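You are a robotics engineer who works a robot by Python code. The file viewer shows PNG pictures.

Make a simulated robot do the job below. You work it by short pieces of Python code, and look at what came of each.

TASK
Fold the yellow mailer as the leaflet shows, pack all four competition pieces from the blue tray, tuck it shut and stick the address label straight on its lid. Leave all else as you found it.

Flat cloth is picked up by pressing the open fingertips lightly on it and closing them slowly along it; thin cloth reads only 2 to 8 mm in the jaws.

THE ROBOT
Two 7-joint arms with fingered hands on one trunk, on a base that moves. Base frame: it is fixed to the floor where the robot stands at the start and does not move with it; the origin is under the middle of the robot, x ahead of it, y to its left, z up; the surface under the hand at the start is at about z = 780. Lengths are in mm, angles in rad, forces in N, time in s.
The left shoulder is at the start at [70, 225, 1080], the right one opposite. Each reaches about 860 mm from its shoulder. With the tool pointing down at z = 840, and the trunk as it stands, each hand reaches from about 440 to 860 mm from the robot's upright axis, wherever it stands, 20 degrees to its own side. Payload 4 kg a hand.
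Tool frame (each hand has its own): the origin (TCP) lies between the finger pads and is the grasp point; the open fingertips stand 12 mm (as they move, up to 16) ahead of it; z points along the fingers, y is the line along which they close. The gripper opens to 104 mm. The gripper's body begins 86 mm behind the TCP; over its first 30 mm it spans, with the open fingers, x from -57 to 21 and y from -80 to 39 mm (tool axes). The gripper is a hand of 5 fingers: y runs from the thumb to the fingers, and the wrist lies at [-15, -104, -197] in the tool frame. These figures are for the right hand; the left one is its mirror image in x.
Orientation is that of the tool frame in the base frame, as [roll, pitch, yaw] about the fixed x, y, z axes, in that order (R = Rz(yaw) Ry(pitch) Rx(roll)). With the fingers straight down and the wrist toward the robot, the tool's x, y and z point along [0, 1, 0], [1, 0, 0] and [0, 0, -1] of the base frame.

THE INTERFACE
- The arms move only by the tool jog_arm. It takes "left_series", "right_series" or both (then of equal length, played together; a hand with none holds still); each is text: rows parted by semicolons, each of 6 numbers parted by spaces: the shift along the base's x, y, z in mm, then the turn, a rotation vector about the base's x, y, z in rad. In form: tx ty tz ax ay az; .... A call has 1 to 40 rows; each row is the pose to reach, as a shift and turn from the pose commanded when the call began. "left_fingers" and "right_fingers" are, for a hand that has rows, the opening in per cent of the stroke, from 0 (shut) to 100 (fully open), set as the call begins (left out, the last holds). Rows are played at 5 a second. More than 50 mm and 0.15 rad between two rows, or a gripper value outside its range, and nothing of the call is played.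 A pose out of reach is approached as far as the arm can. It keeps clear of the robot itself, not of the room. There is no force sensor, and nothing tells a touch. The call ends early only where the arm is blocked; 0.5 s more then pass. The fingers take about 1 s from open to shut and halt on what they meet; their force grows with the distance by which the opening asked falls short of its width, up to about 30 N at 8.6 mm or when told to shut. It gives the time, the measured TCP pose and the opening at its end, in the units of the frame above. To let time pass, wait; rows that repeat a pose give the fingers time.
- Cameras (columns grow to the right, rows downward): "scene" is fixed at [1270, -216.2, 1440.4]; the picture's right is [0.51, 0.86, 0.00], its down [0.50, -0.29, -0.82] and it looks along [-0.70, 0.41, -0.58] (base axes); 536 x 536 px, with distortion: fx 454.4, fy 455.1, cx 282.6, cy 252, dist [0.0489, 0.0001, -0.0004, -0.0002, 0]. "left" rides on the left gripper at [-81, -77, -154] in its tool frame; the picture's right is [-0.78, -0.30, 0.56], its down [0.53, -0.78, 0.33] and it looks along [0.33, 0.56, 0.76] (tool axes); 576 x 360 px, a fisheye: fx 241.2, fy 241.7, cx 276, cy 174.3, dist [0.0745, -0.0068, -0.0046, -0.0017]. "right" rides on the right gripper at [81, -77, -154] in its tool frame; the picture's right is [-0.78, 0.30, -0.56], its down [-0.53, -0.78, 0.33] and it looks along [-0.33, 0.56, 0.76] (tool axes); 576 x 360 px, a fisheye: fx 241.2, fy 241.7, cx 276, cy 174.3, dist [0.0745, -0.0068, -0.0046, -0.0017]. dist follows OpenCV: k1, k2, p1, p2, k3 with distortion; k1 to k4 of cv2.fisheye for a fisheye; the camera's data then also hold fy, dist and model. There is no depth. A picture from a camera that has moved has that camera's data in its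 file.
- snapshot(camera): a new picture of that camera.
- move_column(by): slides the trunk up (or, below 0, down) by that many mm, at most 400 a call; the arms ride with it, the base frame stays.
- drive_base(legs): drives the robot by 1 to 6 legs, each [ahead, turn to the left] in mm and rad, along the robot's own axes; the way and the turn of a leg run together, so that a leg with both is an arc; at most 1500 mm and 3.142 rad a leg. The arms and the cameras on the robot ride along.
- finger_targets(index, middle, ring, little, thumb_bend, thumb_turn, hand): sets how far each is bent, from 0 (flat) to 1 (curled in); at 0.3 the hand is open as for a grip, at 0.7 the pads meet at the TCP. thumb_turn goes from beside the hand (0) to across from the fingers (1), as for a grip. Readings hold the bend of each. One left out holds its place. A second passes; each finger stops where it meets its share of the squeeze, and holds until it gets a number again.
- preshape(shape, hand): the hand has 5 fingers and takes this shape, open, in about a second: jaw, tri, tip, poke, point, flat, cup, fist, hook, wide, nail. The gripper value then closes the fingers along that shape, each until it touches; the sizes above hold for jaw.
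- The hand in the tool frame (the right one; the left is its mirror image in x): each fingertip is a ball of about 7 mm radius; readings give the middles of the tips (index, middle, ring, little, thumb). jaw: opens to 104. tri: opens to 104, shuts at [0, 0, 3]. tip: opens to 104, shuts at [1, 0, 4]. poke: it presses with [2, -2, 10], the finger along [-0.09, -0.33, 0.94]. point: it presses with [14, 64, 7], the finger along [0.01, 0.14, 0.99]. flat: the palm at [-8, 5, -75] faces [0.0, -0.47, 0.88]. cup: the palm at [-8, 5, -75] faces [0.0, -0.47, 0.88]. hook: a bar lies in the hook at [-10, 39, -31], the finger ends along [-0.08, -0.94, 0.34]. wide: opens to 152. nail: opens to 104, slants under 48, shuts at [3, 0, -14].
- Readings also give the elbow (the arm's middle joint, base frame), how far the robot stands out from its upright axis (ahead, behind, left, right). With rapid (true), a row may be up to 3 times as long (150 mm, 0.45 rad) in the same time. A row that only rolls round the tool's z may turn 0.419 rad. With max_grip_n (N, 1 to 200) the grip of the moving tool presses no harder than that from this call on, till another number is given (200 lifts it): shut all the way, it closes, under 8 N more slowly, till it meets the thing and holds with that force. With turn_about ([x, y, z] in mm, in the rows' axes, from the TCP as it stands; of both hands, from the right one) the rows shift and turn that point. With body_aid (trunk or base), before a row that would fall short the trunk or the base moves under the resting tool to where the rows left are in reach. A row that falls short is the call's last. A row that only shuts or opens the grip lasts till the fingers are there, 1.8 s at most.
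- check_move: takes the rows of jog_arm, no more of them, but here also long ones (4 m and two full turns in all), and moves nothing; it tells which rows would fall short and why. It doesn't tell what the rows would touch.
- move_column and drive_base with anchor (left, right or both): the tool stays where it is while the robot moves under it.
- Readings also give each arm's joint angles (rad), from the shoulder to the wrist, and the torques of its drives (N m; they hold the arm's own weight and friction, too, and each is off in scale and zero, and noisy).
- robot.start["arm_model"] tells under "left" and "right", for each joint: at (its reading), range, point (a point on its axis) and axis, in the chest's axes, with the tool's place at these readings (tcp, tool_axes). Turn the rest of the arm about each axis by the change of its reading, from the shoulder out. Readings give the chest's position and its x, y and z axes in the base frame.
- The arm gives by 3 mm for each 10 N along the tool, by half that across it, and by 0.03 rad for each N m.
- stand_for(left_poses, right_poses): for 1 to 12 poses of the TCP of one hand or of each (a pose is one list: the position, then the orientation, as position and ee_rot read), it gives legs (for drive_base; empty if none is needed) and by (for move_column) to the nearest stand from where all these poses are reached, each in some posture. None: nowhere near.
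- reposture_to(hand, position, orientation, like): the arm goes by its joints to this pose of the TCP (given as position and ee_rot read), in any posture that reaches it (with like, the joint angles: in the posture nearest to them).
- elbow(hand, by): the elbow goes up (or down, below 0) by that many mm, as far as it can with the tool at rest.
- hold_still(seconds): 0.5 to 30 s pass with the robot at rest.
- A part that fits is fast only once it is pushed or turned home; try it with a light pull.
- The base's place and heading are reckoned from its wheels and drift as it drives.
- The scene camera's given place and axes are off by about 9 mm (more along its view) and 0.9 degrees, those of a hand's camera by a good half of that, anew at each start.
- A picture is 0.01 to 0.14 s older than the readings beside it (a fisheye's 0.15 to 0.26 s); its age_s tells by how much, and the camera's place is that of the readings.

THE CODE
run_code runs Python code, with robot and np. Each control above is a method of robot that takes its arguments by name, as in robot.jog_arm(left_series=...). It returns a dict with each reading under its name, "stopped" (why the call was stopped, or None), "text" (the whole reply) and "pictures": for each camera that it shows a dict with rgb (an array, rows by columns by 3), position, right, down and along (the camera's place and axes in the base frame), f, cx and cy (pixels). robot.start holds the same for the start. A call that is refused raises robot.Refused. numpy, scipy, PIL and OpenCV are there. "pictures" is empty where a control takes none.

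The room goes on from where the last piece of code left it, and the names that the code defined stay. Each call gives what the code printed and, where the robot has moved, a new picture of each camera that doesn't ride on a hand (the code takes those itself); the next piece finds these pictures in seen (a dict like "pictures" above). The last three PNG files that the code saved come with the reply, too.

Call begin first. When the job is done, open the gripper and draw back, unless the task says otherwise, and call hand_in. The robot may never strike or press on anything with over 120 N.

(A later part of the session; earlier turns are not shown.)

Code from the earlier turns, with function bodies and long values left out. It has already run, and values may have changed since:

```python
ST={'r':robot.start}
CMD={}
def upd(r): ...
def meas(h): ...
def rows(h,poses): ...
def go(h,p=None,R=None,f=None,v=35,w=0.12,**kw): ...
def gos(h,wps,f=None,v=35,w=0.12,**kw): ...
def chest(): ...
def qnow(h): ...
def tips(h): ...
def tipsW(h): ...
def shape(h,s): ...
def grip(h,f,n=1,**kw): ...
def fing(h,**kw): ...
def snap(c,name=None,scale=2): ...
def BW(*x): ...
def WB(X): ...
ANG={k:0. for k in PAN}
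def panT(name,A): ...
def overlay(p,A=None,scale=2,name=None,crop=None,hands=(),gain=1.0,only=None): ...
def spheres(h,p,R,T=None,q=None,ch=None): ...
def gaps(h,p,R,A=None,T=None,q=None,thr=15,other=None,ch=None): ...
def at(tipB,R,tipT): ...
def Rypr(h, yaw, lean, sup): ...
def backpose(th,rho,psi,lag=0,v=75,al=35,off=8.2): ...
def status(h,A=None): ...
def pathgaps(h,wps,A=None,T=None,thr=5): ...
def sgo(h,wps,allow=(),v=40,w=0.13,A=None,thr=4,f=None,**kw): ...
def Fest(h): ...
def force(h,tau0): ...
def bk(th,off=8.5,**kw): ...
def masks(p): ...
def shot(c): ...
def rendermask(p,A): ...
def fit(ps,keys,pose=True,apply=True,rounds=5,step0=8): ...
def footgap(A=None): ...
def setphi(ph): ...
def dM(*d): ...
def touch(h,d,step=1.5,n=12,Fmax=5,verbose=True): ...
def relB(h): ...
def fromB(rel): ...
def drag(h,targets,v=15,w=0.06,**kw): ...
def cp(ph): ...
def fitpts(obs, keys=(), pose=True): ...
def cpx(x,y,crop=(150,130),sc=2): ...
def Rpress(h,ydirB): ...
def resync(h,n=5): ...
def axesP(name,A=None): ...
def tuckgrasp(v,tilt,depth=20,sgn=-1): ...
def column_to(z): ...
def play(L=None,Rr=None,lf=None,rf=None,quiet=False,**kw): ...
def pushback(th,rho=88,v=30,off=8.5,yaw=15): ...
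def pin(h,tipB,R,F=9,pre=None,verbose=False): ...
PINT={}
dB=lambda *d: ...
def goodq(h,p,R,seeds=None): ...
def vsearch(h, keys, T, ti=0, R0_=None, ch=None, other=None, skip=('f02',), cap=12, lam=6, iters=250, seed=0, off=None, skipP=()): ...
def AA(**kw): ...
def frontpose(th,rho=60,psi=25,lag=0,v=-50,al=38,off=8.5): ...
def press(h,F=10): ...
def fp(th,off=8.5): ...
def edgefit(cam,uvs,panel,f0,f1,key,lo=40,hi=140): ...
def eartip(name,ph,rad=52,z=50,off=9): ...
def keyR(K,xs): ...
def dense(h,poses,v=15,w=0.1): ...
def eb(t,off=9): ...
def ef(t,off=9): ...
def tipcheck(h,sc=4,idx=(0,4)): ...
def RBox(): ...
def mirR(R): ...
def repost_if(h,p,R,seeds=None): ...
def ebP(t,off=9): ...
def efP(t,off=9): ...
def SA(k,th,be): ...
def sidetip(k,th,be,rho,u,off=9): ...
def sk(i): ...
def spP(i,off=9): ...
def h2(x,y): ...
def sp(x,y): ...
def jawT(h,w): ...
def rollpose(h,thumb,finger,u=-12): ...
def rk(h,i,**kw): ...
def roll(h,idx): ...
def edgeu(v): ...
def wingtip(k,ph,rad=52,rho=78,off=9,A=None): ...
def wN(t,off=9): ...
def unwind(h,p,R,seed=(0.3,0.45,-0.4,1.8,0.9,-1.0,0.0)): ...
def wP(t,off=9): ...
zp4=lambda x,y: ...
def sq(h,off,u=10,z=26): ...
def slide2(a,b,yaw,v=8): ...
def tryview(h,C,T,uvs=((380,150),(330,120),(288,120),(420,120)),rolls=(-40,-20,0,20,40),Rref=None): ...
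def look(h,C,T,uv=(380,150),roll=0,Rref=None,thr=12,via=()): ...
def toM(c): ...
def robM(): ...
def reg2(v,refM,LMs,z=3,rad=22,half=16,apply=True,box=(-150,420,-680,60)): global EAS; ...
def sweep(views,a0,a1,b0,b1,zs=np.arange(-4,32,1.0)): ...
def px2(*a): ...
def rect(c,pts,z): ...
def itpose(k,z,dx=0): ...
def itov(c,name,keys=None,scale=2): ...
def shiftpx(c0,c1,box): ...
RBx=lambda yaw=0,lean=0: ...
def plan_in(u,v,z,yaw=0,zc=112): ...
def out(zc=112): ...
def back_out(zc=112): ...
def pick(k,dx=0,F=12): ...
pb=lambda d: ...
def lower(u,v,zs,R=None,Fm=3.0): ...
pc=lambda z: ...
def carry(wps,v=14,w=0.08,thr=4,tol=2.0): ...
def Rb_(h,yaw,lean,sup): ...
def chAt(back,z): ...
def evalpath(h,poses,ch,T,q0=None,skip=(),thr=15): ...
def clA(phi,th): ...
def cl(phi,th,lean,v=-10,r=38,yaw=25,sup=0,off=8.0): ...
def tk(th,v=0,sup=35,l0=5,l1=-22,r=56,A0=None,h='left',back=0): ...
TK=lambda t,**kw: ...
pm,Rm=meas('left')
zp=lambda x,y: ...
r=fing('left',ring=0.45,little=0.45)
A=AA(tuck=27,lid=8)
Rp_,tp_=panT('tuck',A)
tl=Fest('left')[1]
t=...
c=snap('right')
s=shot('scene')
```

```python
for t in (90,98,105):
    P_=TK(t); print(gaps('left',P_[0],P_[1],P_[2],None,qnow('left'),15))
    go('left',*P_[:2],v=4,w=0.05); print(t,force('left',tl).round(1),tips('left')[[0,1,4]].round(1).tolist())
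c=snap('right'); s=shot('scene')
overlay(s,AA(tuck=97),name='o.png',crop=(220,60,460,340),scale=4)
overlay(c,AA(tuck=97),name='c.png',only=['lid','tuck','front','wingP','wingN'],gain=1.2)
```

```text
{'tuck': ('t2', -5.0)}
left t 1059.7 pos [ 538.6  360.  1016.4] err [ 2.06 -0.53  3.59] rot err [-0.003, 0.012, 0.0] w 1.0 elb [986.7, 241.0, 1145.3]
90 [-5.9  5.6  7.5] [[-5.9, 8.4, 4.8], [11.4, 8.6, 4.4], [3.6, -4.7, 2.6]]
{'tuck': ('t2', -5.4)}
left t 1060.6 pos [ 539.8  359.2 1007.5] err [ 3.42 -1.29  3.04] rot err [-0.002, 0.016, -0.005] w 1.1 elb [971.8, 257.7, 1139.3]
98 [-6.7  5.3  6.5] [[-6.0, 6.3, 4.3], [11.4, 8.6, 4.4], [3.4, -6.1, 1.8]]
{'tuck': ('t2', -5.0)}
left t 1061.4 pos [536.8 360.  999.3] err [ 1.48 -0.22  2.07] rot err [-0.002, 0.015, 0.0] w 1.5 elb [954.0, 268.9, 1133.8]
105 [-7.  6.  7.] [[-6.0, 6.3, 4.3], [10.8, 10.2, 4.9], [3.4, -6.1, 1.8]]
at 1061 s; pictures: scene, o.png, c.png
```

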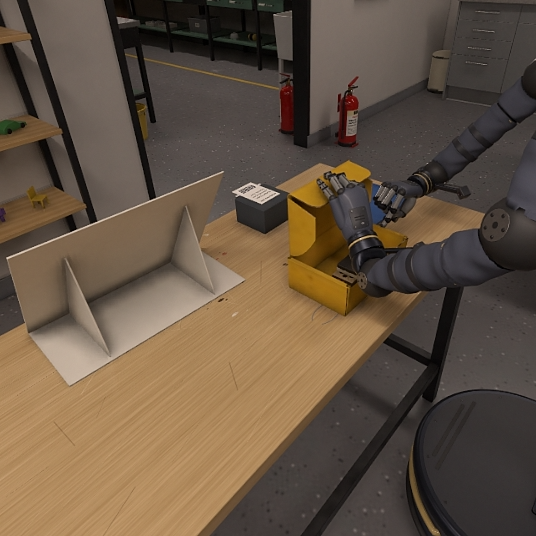

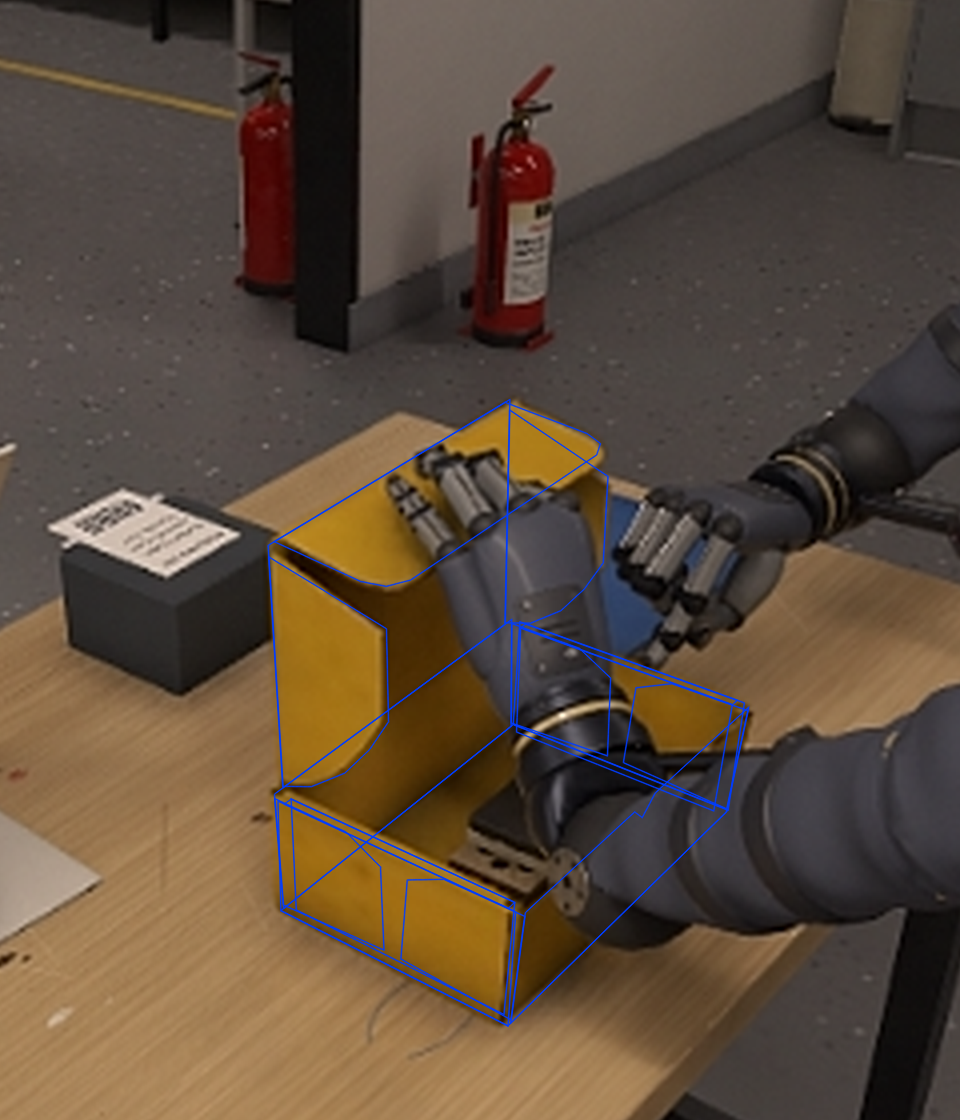

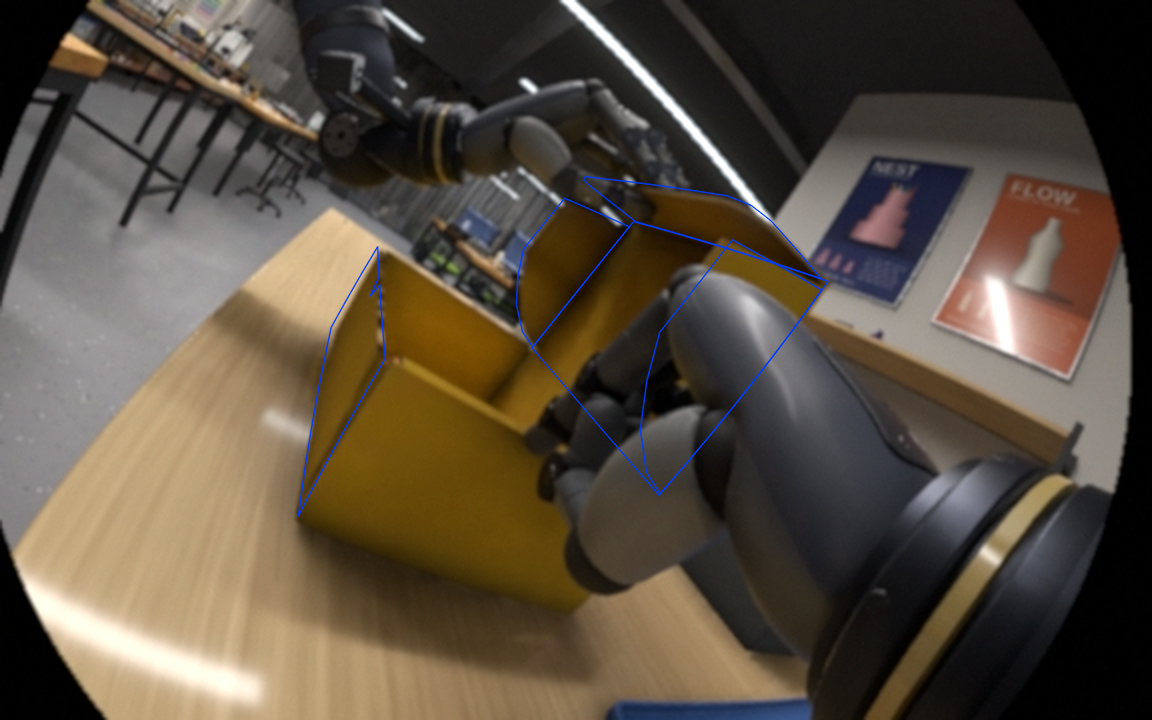

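```python
play(L=dense('left',[TK(t)[:2] for t in range(100,64,-5)],v=6,w=0.07)); print(force('left',tl).round(1))
grip('left',40,4)
go('left',*TK(65,back=70)[:2],v=12)
s=shot('scene'); A=fit([s],['lid','tuck'],pose=False,apply=False,step0=8) if False else None
c=snap('right')
overlay(s,AA(tuck=60),name='o.png',crop=(220,60,460,340),scale=4)
overlay(c,AA(tuck=60),name='c.png',only=['lid','tuck','front','wingP','wingN'],gain=1.2)
```

```text
left t 1063.3 pos [ 529.3  358.3 1037.3] err [-0.64 -0.56 -0.53] rot err [-0.001, 0.001, -0.003] w 1.5 elb [1019.3, 220.2, 1164.4]
[ 1.4  2.7 -1.5]
left t 1067.2 pos [ 584.6  330.7 1071.5] err [-0.12 -0.62 -0.11] rot err [-0.001, 0.004, -0.007] w 40.9 elb [1070.2, 190.6, 1202.8]
at 1067 s; pictures: scene, o.png, c.png
```

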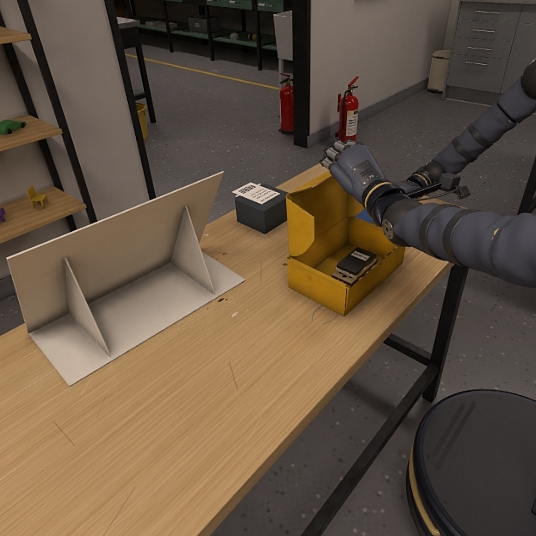

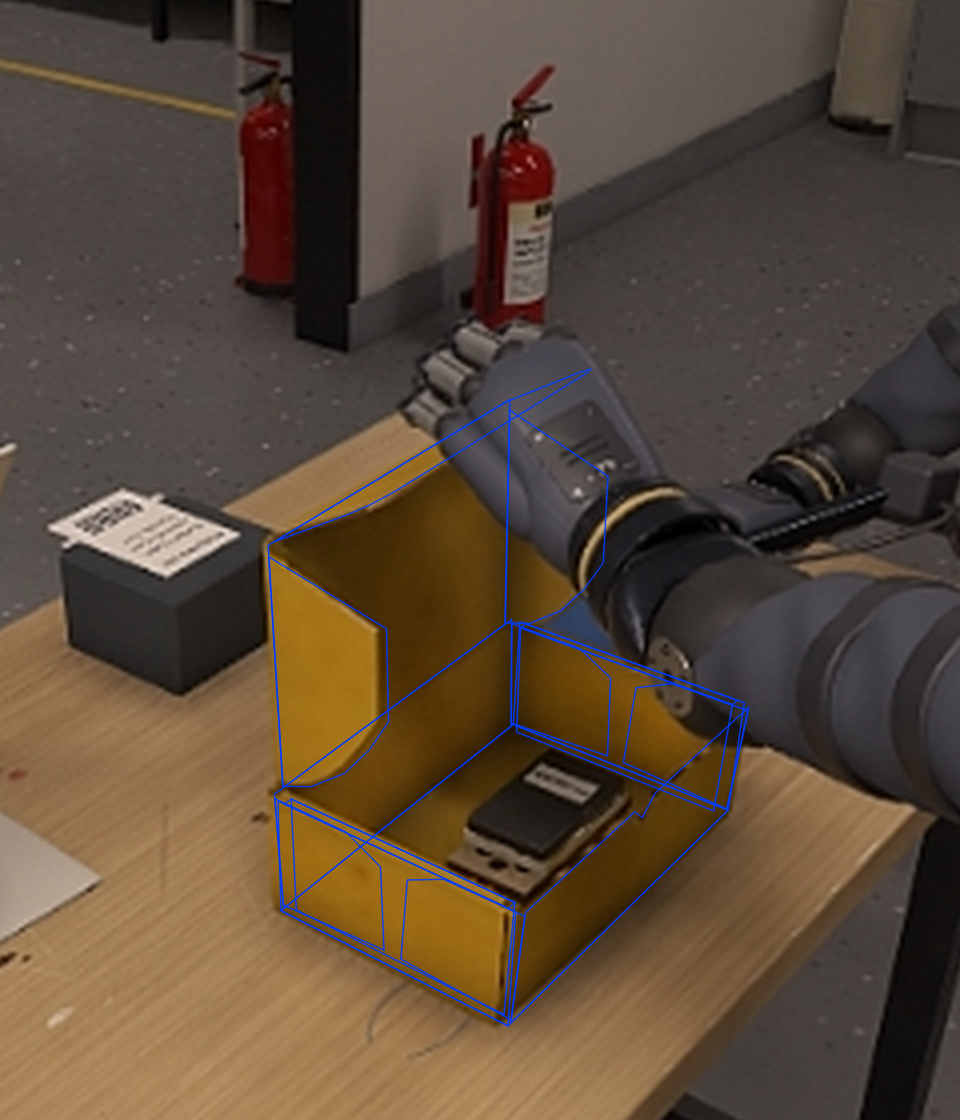

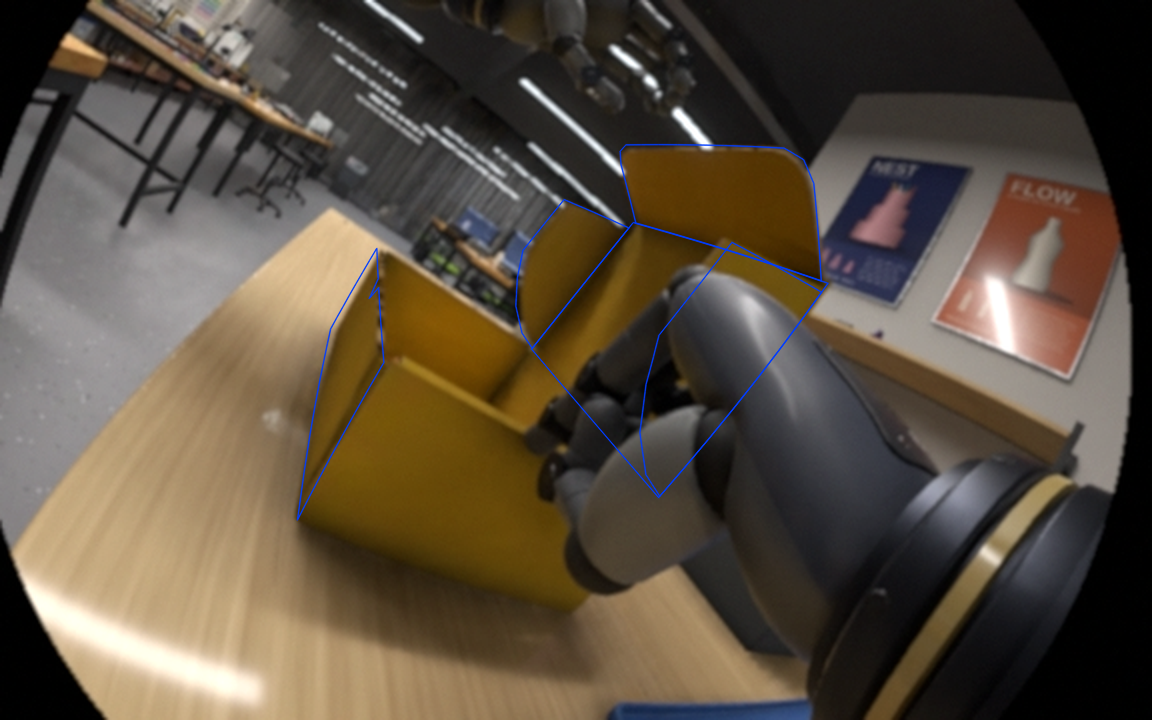

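```python
ANG['tuck']=62.5
sgo('left',[(BW(-60,120,330),Rb_('left',35,30,0))],thr=8,v=25)
shape('left','poke')
for k in range(6):
    F=force('right',PINT['right']); print(F.round(1),WB(tipsW('right')[0]).round(1))
    if F[2]>14: break
    go('right',CMD['right'][0]+dB(0,-0.3,-1.6),quiet=True)
s=shot('scene'); fit([s],['lid','tuck','front'],step0=3)
c=snap('right'); cl_=snap('left')
overlay(s,name='o.png',crop=(220,60,460,340),scale=4)
overlay(c,name='c.png',only=['lid','tuck','front','wingP','wingN','sideN','innerP'],gain=1.2,scale=3,crop=(100,40,460,330))
overlay(cl_,name='l.png',only=['lid','tuck','front','wingP','wingN','sideN','sideP','back'],gain=1.0)
```

```text
left t 1068.6 pos [ 648.5  267.4 1108.3] err [-1.65 -0.19 -1.  ] rot err [-0.004, 0.001, -0.004] w 41.0 elb [1090.4, 100.3, 1361.0]
[-0.2 -2.2  5.3] [ -13.9 -123.1   83.9]
[-0.5 -3.7  8.1] [ -15.4 -122.6   84.5]
[-1.9 -4.5 11.7] [ -15.7 -121.8   83.4]
[-2.8 -5.  15.7] [ -14.6 -122.8   83.2]
fit {'lid': 1.3, 'tuck': 62.5, 'front': 85.5} [ -17.1 -162.5    0. ] 355.9
at 1072 s; pictures: scene, o.png, c.png, l.png
```

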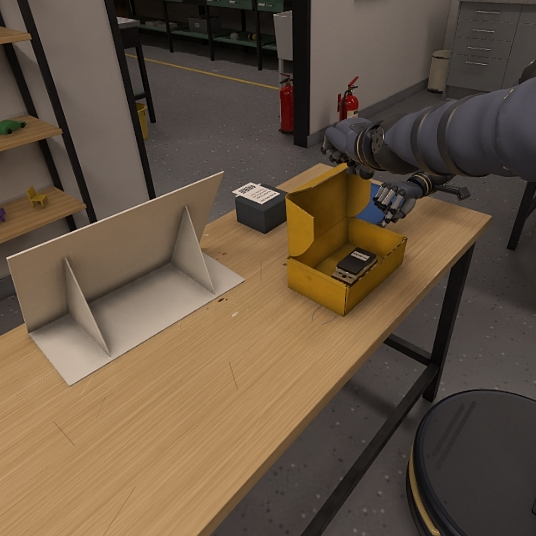

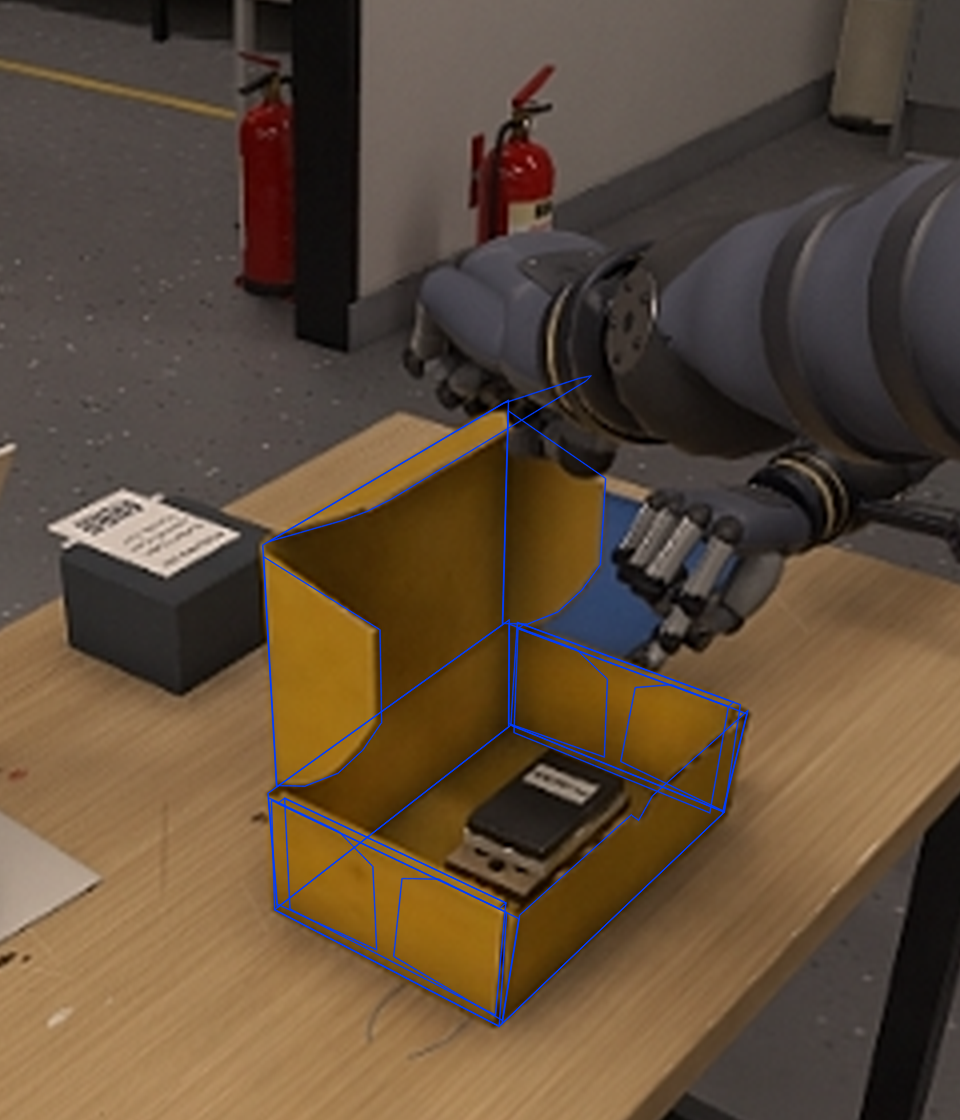

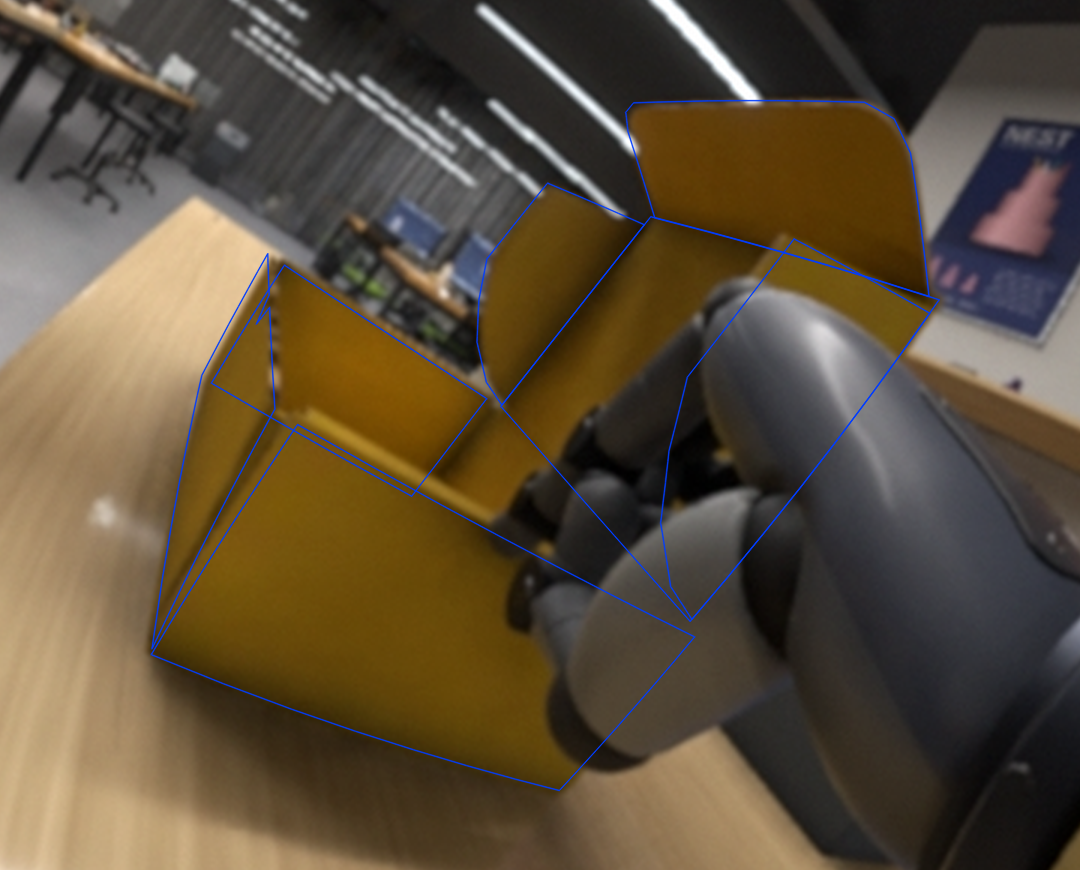

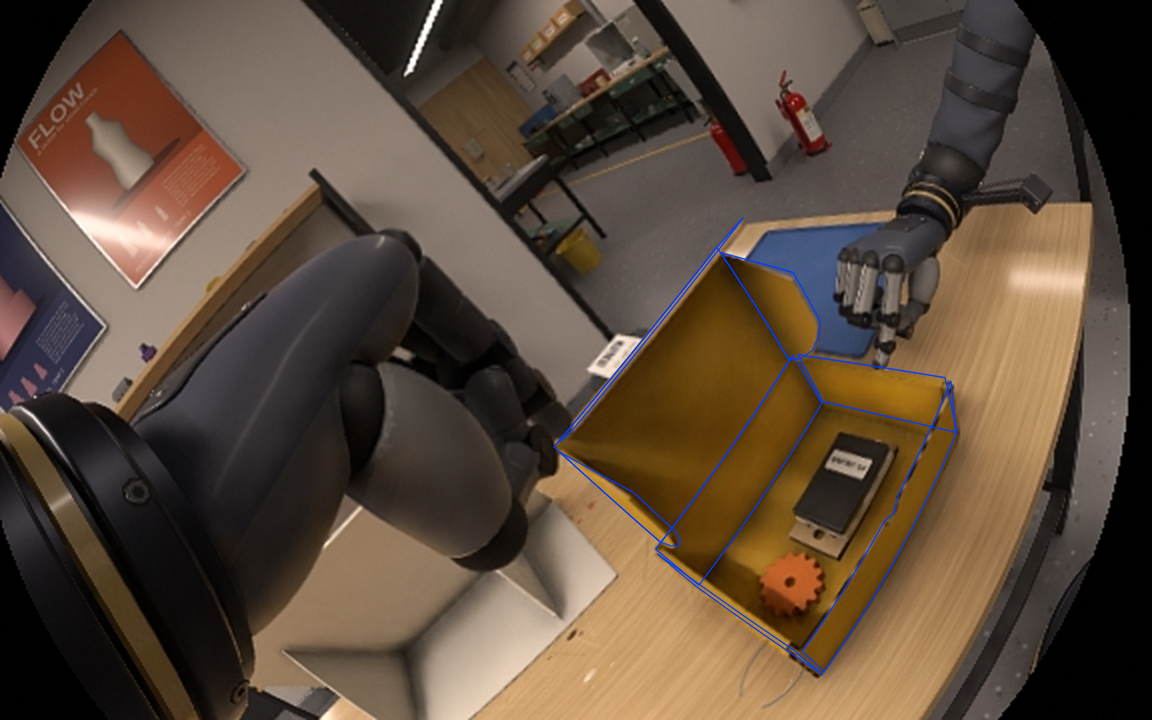

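```python
go('right',CMD['right'][0]+[0,0,16],v=4,quiet=True)
Rpin=Rb_('right',80,45,0); p,R=at((-20,-121,88.5),Rpin,tips('right')[0])
go('right',p+dB(0,0,5),Rpin,v=5,quiet=True); PINT['right']=Fest('right')[1]
go('right',p+dB(0,0,-3),v=3,quiet=True)
for k in range(8):
    F=force('right',PINT['right']); print(F.round(1),WB(tipsW('right')[0]).round(1))
    if F[2]>13: break
    go('right',CMD['right'][0]+dB(0,-0.2,-1.8),quiet=True)
s=shot('scene'); fit([s],['lid'],step0=2)
TPL=tips('left').copy(); print(TPL[0])
seq=[(92,62.5,20),(76,70,25),(62,79,31),(50,87,37),(40,95,43),(33,100,47),(26,100,51),(20,99,54)]
CL=lambda phi,th,lean,**kw: cl(phi,th,lean,**{**dict(v=-40,r=42,yaw=30,off=7),**kw})
status('left')
r=evalpath('left',[CL(*x) for x in seq],chest(),TPL,q0=qnow('left')); print(r[:3],[q.round(1) for q in r[3]])
oth=spheres('right',*meas('right'),None,qnow('right'))
for x,q in zip(seq,r[3]): P_=CL(*x); print(x,gaps('left',P_[0],P_[1],P_[2],None,q,8,oth))
print(robot.check_move(left_series=rows('left',[CL(*seq[0],off=40)[:2]]+[CL(*x)[:2] for x in seq]))['text'][:300])
```

```text
[0.7 0.3 1.8] [ -19.9 -119.    88.5]
[-1.2 -2.   5. ] [ -20.  -115.3   86.7]
[-0.4 -0.6  7.6] [ -19.7 -115.3   86.6]
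[-1.5 -1.1 14.3] [ -18.3 -117.1   85.2]
fit {'lid': 1.5} [ -16.3 -162.5    0. ] 355.7
[-1.6  1.   3.4]
left tipB [-63.  114.7 328.2] thumbB [-86.4 125.1 364.2] q [-0.79  1.29  0.13  2.18  0.71  0.01  0.25] elb [-438.  252.  581.] {}
(np.float64(0.0), np.float64(0.52), {'tuck': ('f02', 0.3), 'lid': ('f20', 11.3), 'front': ('f02', 7.6)}) [array([ 0.2,  0.6, -0.6,  1.9,  0.4, -0.7,  0.2]), array([-0. ,  0.6, -0.5,  2. ,  0.3, -0.5,  0.2]), array([-0.2,  0.6, -0.5,  1.9,  0.2, -0.3,  0.2]), array([-0.3,  0.5, -0.5,  1.8,  0.1,  0. ,  0.2]), array([-0.3,  0.5, -0.5,  1.6,  0.1,  0.3,  0.2]), array([-0.3,  0.4, -0.5,  1.5,  0.1,  0.4,  0.1]), array([-0.3,  0.4, -0.5,  1.3,  0.1,  0.6,  0.1]), array([-0.2,  0.4, -0.5,  1.2,  0.1,  0.8,  0.1])]
(92, 62.5, 20) {'tuck': ('f02', 0.3)}
(76, 70, 25) {'tuck': ('f02', 0.3)}
(62, 79, 31) {'tuck': ('f02', 0.3)}
(50, 87, 37) {'tuck': ('f02', 0.3)}
(40, 95, 43) {'tuck': ('f02', 0.3)}
(33, 100, 47) {'tuck': ('f02', 0.3)}
(26, 100, 51) {'tuck': ('f02', 0.3)}
(20, 99, 54) {'front': ('f02', 7.6), 'tuck': ('f02', 0.3)}
every row is in reach
left fingertips at the last pose, as now bent (base frame): [[625.0, 423.0, 872.0], [663.0, 400.0, 898.0], [666.0, 382.0, 900.0], [669.0, 369.0, 902.0], [662.0, 416.0, 895.0]]
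at 1077 s; pictures: scene
```

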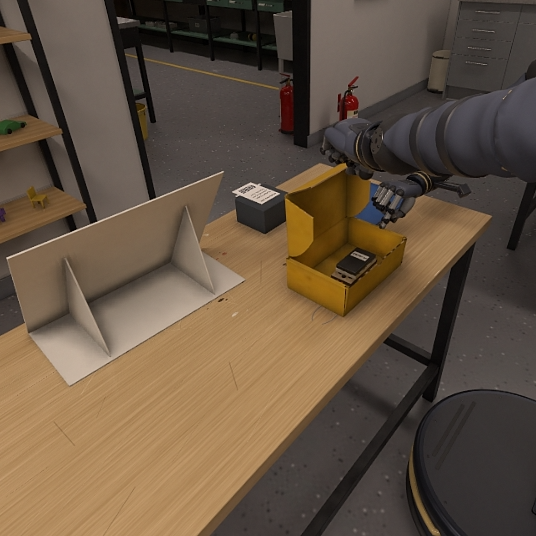

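```python
pc_=CMD['right'][0].copy()
gos('right',[(pc_+[0,0,12],None),(pc_+dB(0,-3,12),None),(pc_+dB(0,-3,0),None)],v=3,quiet=True)
print(force('right',PINT['right']).round(1),WB(tipsW('right')[0]).round(1))
r=upd(robot.elbow(hand='left',by=-150)); print(r['stopped'],r['left_joint angles'])
sgo('left',[CL(*seq[0],off=60)[:2],CL(*seq[0],off=14)[:2]],thr=3,v=25); status('left')
go('left',*CL(*seq[0])[:2],v=3,quiet=True); tl=Fest('left')[1]
def seqpath(a,b,n=4): return [tuple(np.array(a)+(np.array(b)-np.array(a))*k/n) for k in range(1,n+1)]
play(L=dense('left',[CL(*x)[:2] for i in range(3) for x in seqpath(seq[i],seq[i+1])],v=7,w=0.06))
print(force('left',tl).round(1)); status('left',clA(*seq[3][:2]))
A=clA(*seq[3][:2]); s=shot('scene'); c=snap('right')
overlay(s,A,name='o.png',crop=(220,100,460,340),scale=4)
overlay(c,A,name='c.png',only=['lid','tuck','front','wingP','wingN'],gain=1.2,scale=3,crop=(100,40,460,330))
```

```text
[-3.3 -3.5 12.5] [ -19.9 -124.5   84.1]
None [-0.794, 1.288, 0.126, 2.185, 0.688, 0.009, 0.276]
left t 1085.9 pos [ 495.8  390.4 1047.6] err [-0.11  1.02  0.99] rot err [0.004, 0.004, -0.006] w 0.1 elb [935.4, 202.9, 1166.8]
left tipB [ 58.2 -41.  265.5] thumbB [ 39.9 -35.3 305.3] q [ 0.21  0.61 -0.6   1.92  0.44 -0.72  0.22] elb [-324.  107.  388.] {}
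left t 1093.0 pos [606.3 415.8 959. ] err [1.66 0.87 0.68] rot err [0.003, -0.001, -0.004] w 0.1 elb [1079.3, 263.6, 1156.6]
[11.7 -2.4 -0.4]
left tipB [-62.3 -37.9 176.6] thumbB [-82.1 -29.4 210.4] q [-0.33  0.52 -0.46  1.83  0.1  -0.    0.2 ] elb [-480.   93.  377.] {'tuck': ('f02', 5.8)}
at 1093 s; pictures: scene, o.png, c.png
```

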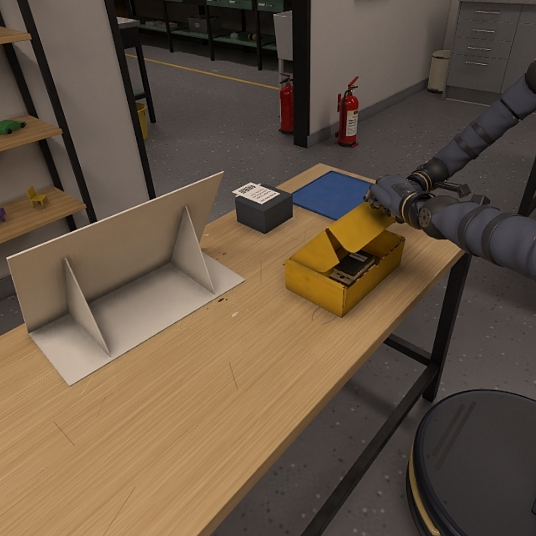

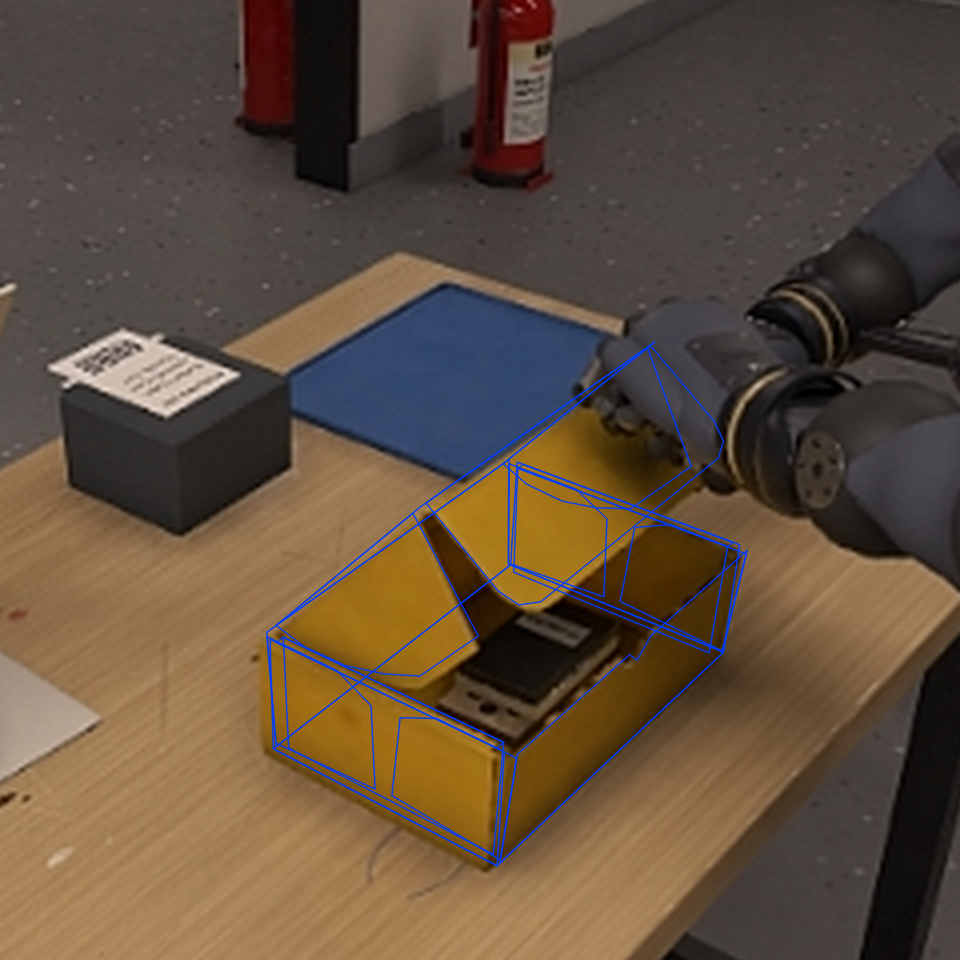

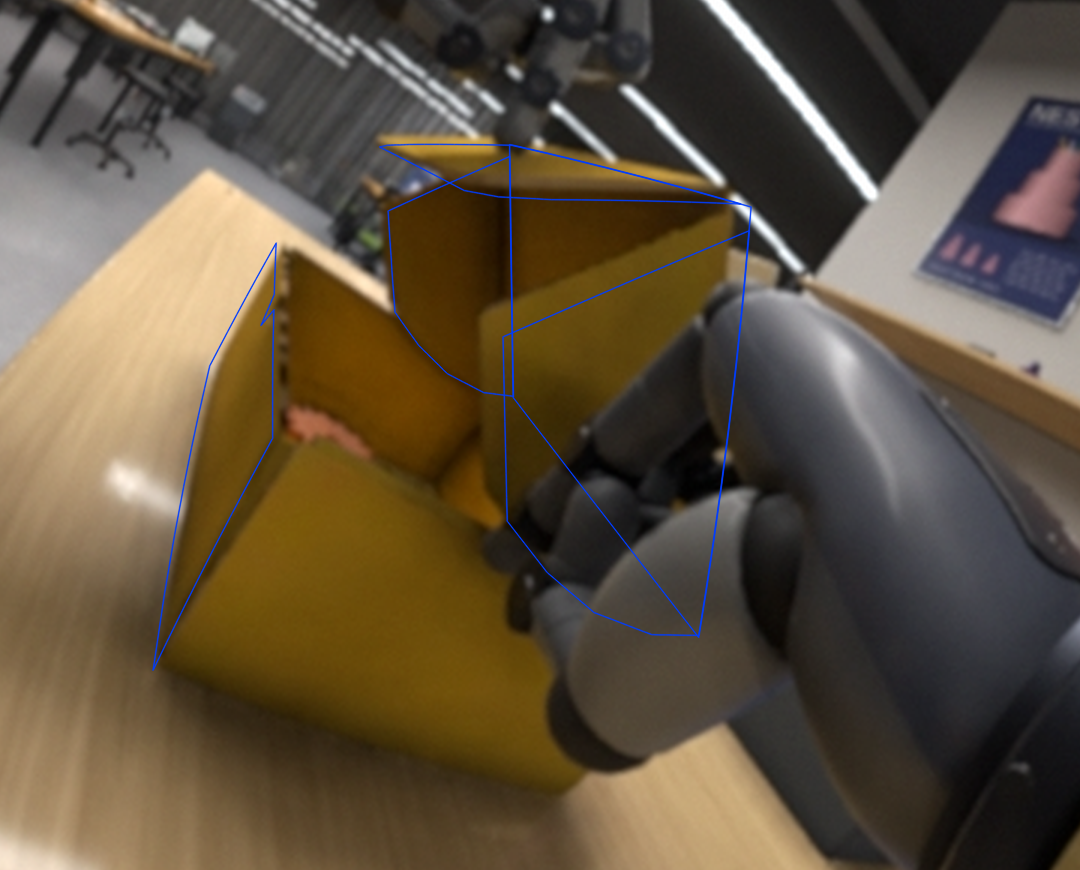

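```python
print(force('right',PINT['right']).round(1),WB(tipsW('right')[0]).round(1),(meas('right')[0]-CMD['right'][0]).round(1))
ANG.update(clA(48,83)); fit([s],['lid','tuck'],step0=4)
print(WB(tipsW('right')[0]).round(1),WB(tipsW('left')[0]).round(1),180-ANG['back']-ANG['lid'])
l=snap('left')
overlay(s,name='o.png',crop=(220,100,460,340),scale=4)
overlay(c,name='c.png',only=['lid','tuck','front','wingP','wingN','sideN'],gain=1.2,scale=3,crop=(100,40,460,330))
overlay(l,name='l.png',only=['lid','tuck','front','wingP','wingN','sideN'],gain=1.0)
```

```text
[-0.  -0.3 11.5] [ -19.5 -122.3   83.8] [ 0.1 -1.1  4.4]
fit {'lid': 48.8, 'tuck': 55.0} [ -14.3 -158.5    0. ] 355.0
[ -19.7 -126.7   83.8] [-63.5 -42.8 176.6] 44.5
at 1093 s; pictures: o.png, c.png, l.png
```

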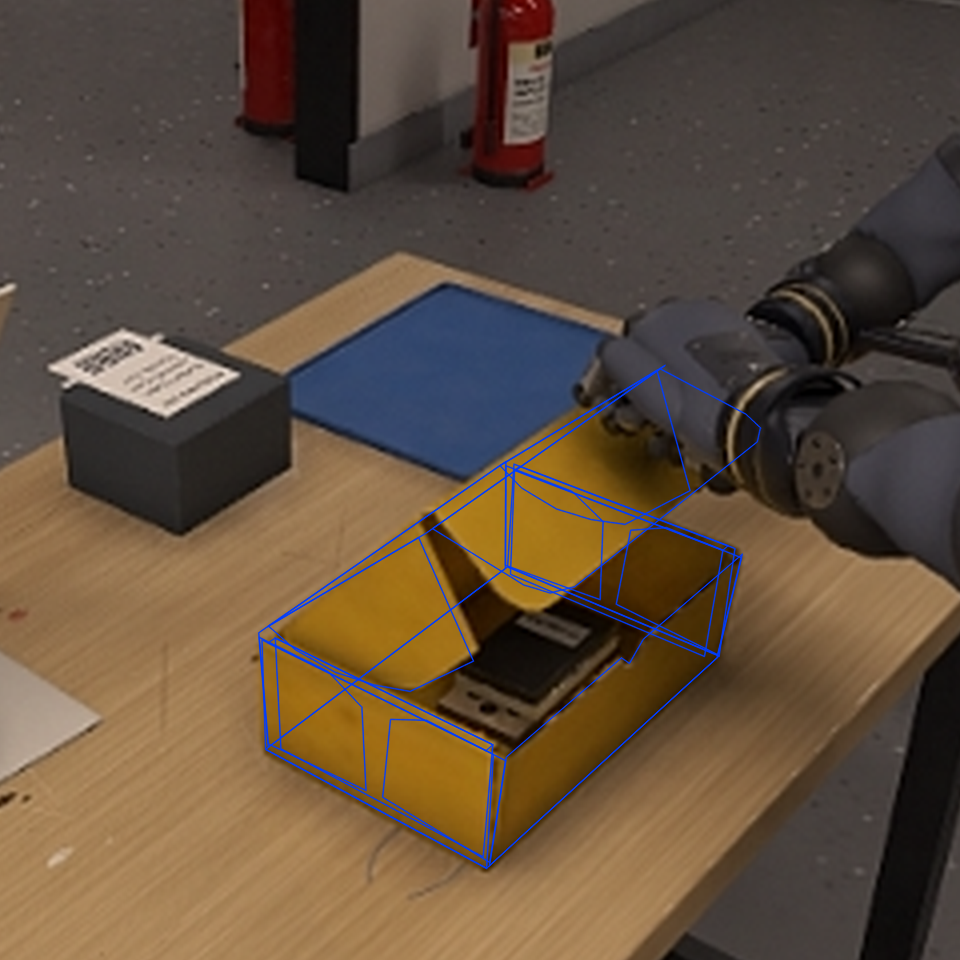

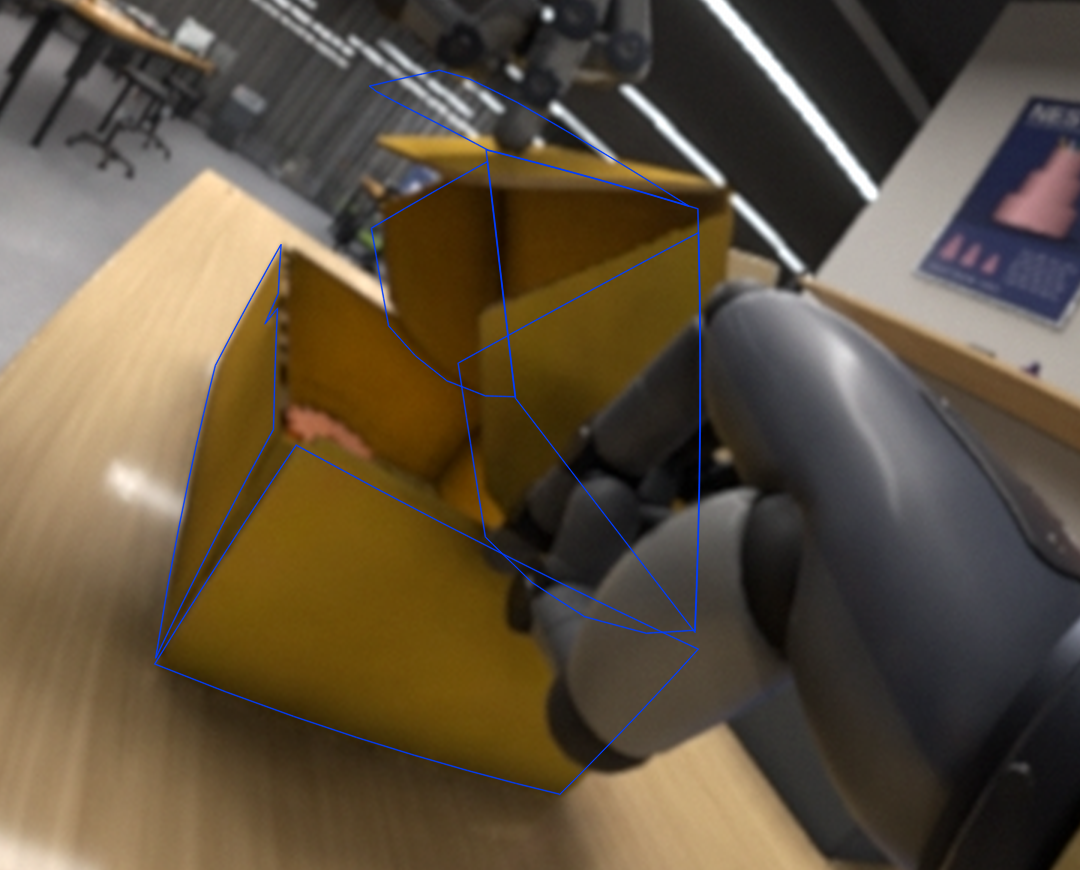

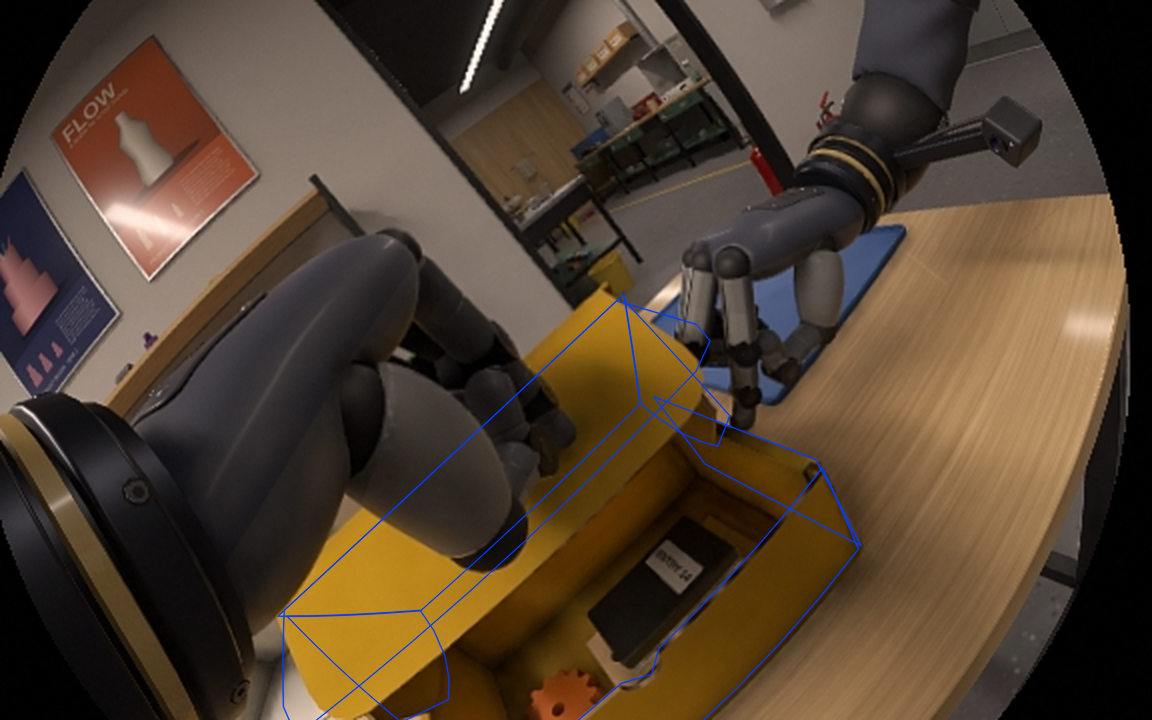

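```python
ANG.update(clA(49,83))
pn=pc_+dB(0,4.6,0)
gos('right',[(CMD['right'][0]+[0,0,14],None),(pn+[0,0,13],None)],v=3,quiet=True); print(WB(tipsW('right')[0]).round(1))
s=shot('scene'); fit([s],[],step0=2); print(WB(tipsW('right')[0]).round(1))
dv=-119-WB(tipsW('right')[0])[1]; pn=pn+dB(0,dv,0)
gos('right',[(pn+[0,0,13],None),(pn+[0,0,5],None)],v=3,quiet=True); print(dv,force('right',PINT['right']).round(1),WB(tipsW('right')[0]).round(1))
go('right',pn,v=2,quiet=True); print(force('right',PINT['right']).round(1),WB(tipsW('right')[0]).round(1))
s=shot('scene'); c=snap('right'); l=snap('left')
overlay(s,name='o.png',crop=(220,100,460,340),scale=4)
overlay(c,name='c.png',only=['lid','tuck','front','wingP','wingN','sideN'],gain=1.2,scale=3,crop=(100,40,460,330))
overlay(l,name='l.png',only=['lid','tuck','front','wingN','sideN'],gain=1.0,scale=4,crop=(250,130,480,350))
```

```text
[ -21.4 -120.    92.5]
fit {} [ -17.3 -156.5    0. ] 356.6
[ -21.6 -121.2   92.5]
2.186474622572433 [ 0.2 -0.4  3.1] [ -19.8 -118.    88.9]
[-2.8 -3.5 14.4] [ -19.8 -117.3   85.8]
at 1098 s; pictures: scene, o.png, c.png, l.png
```

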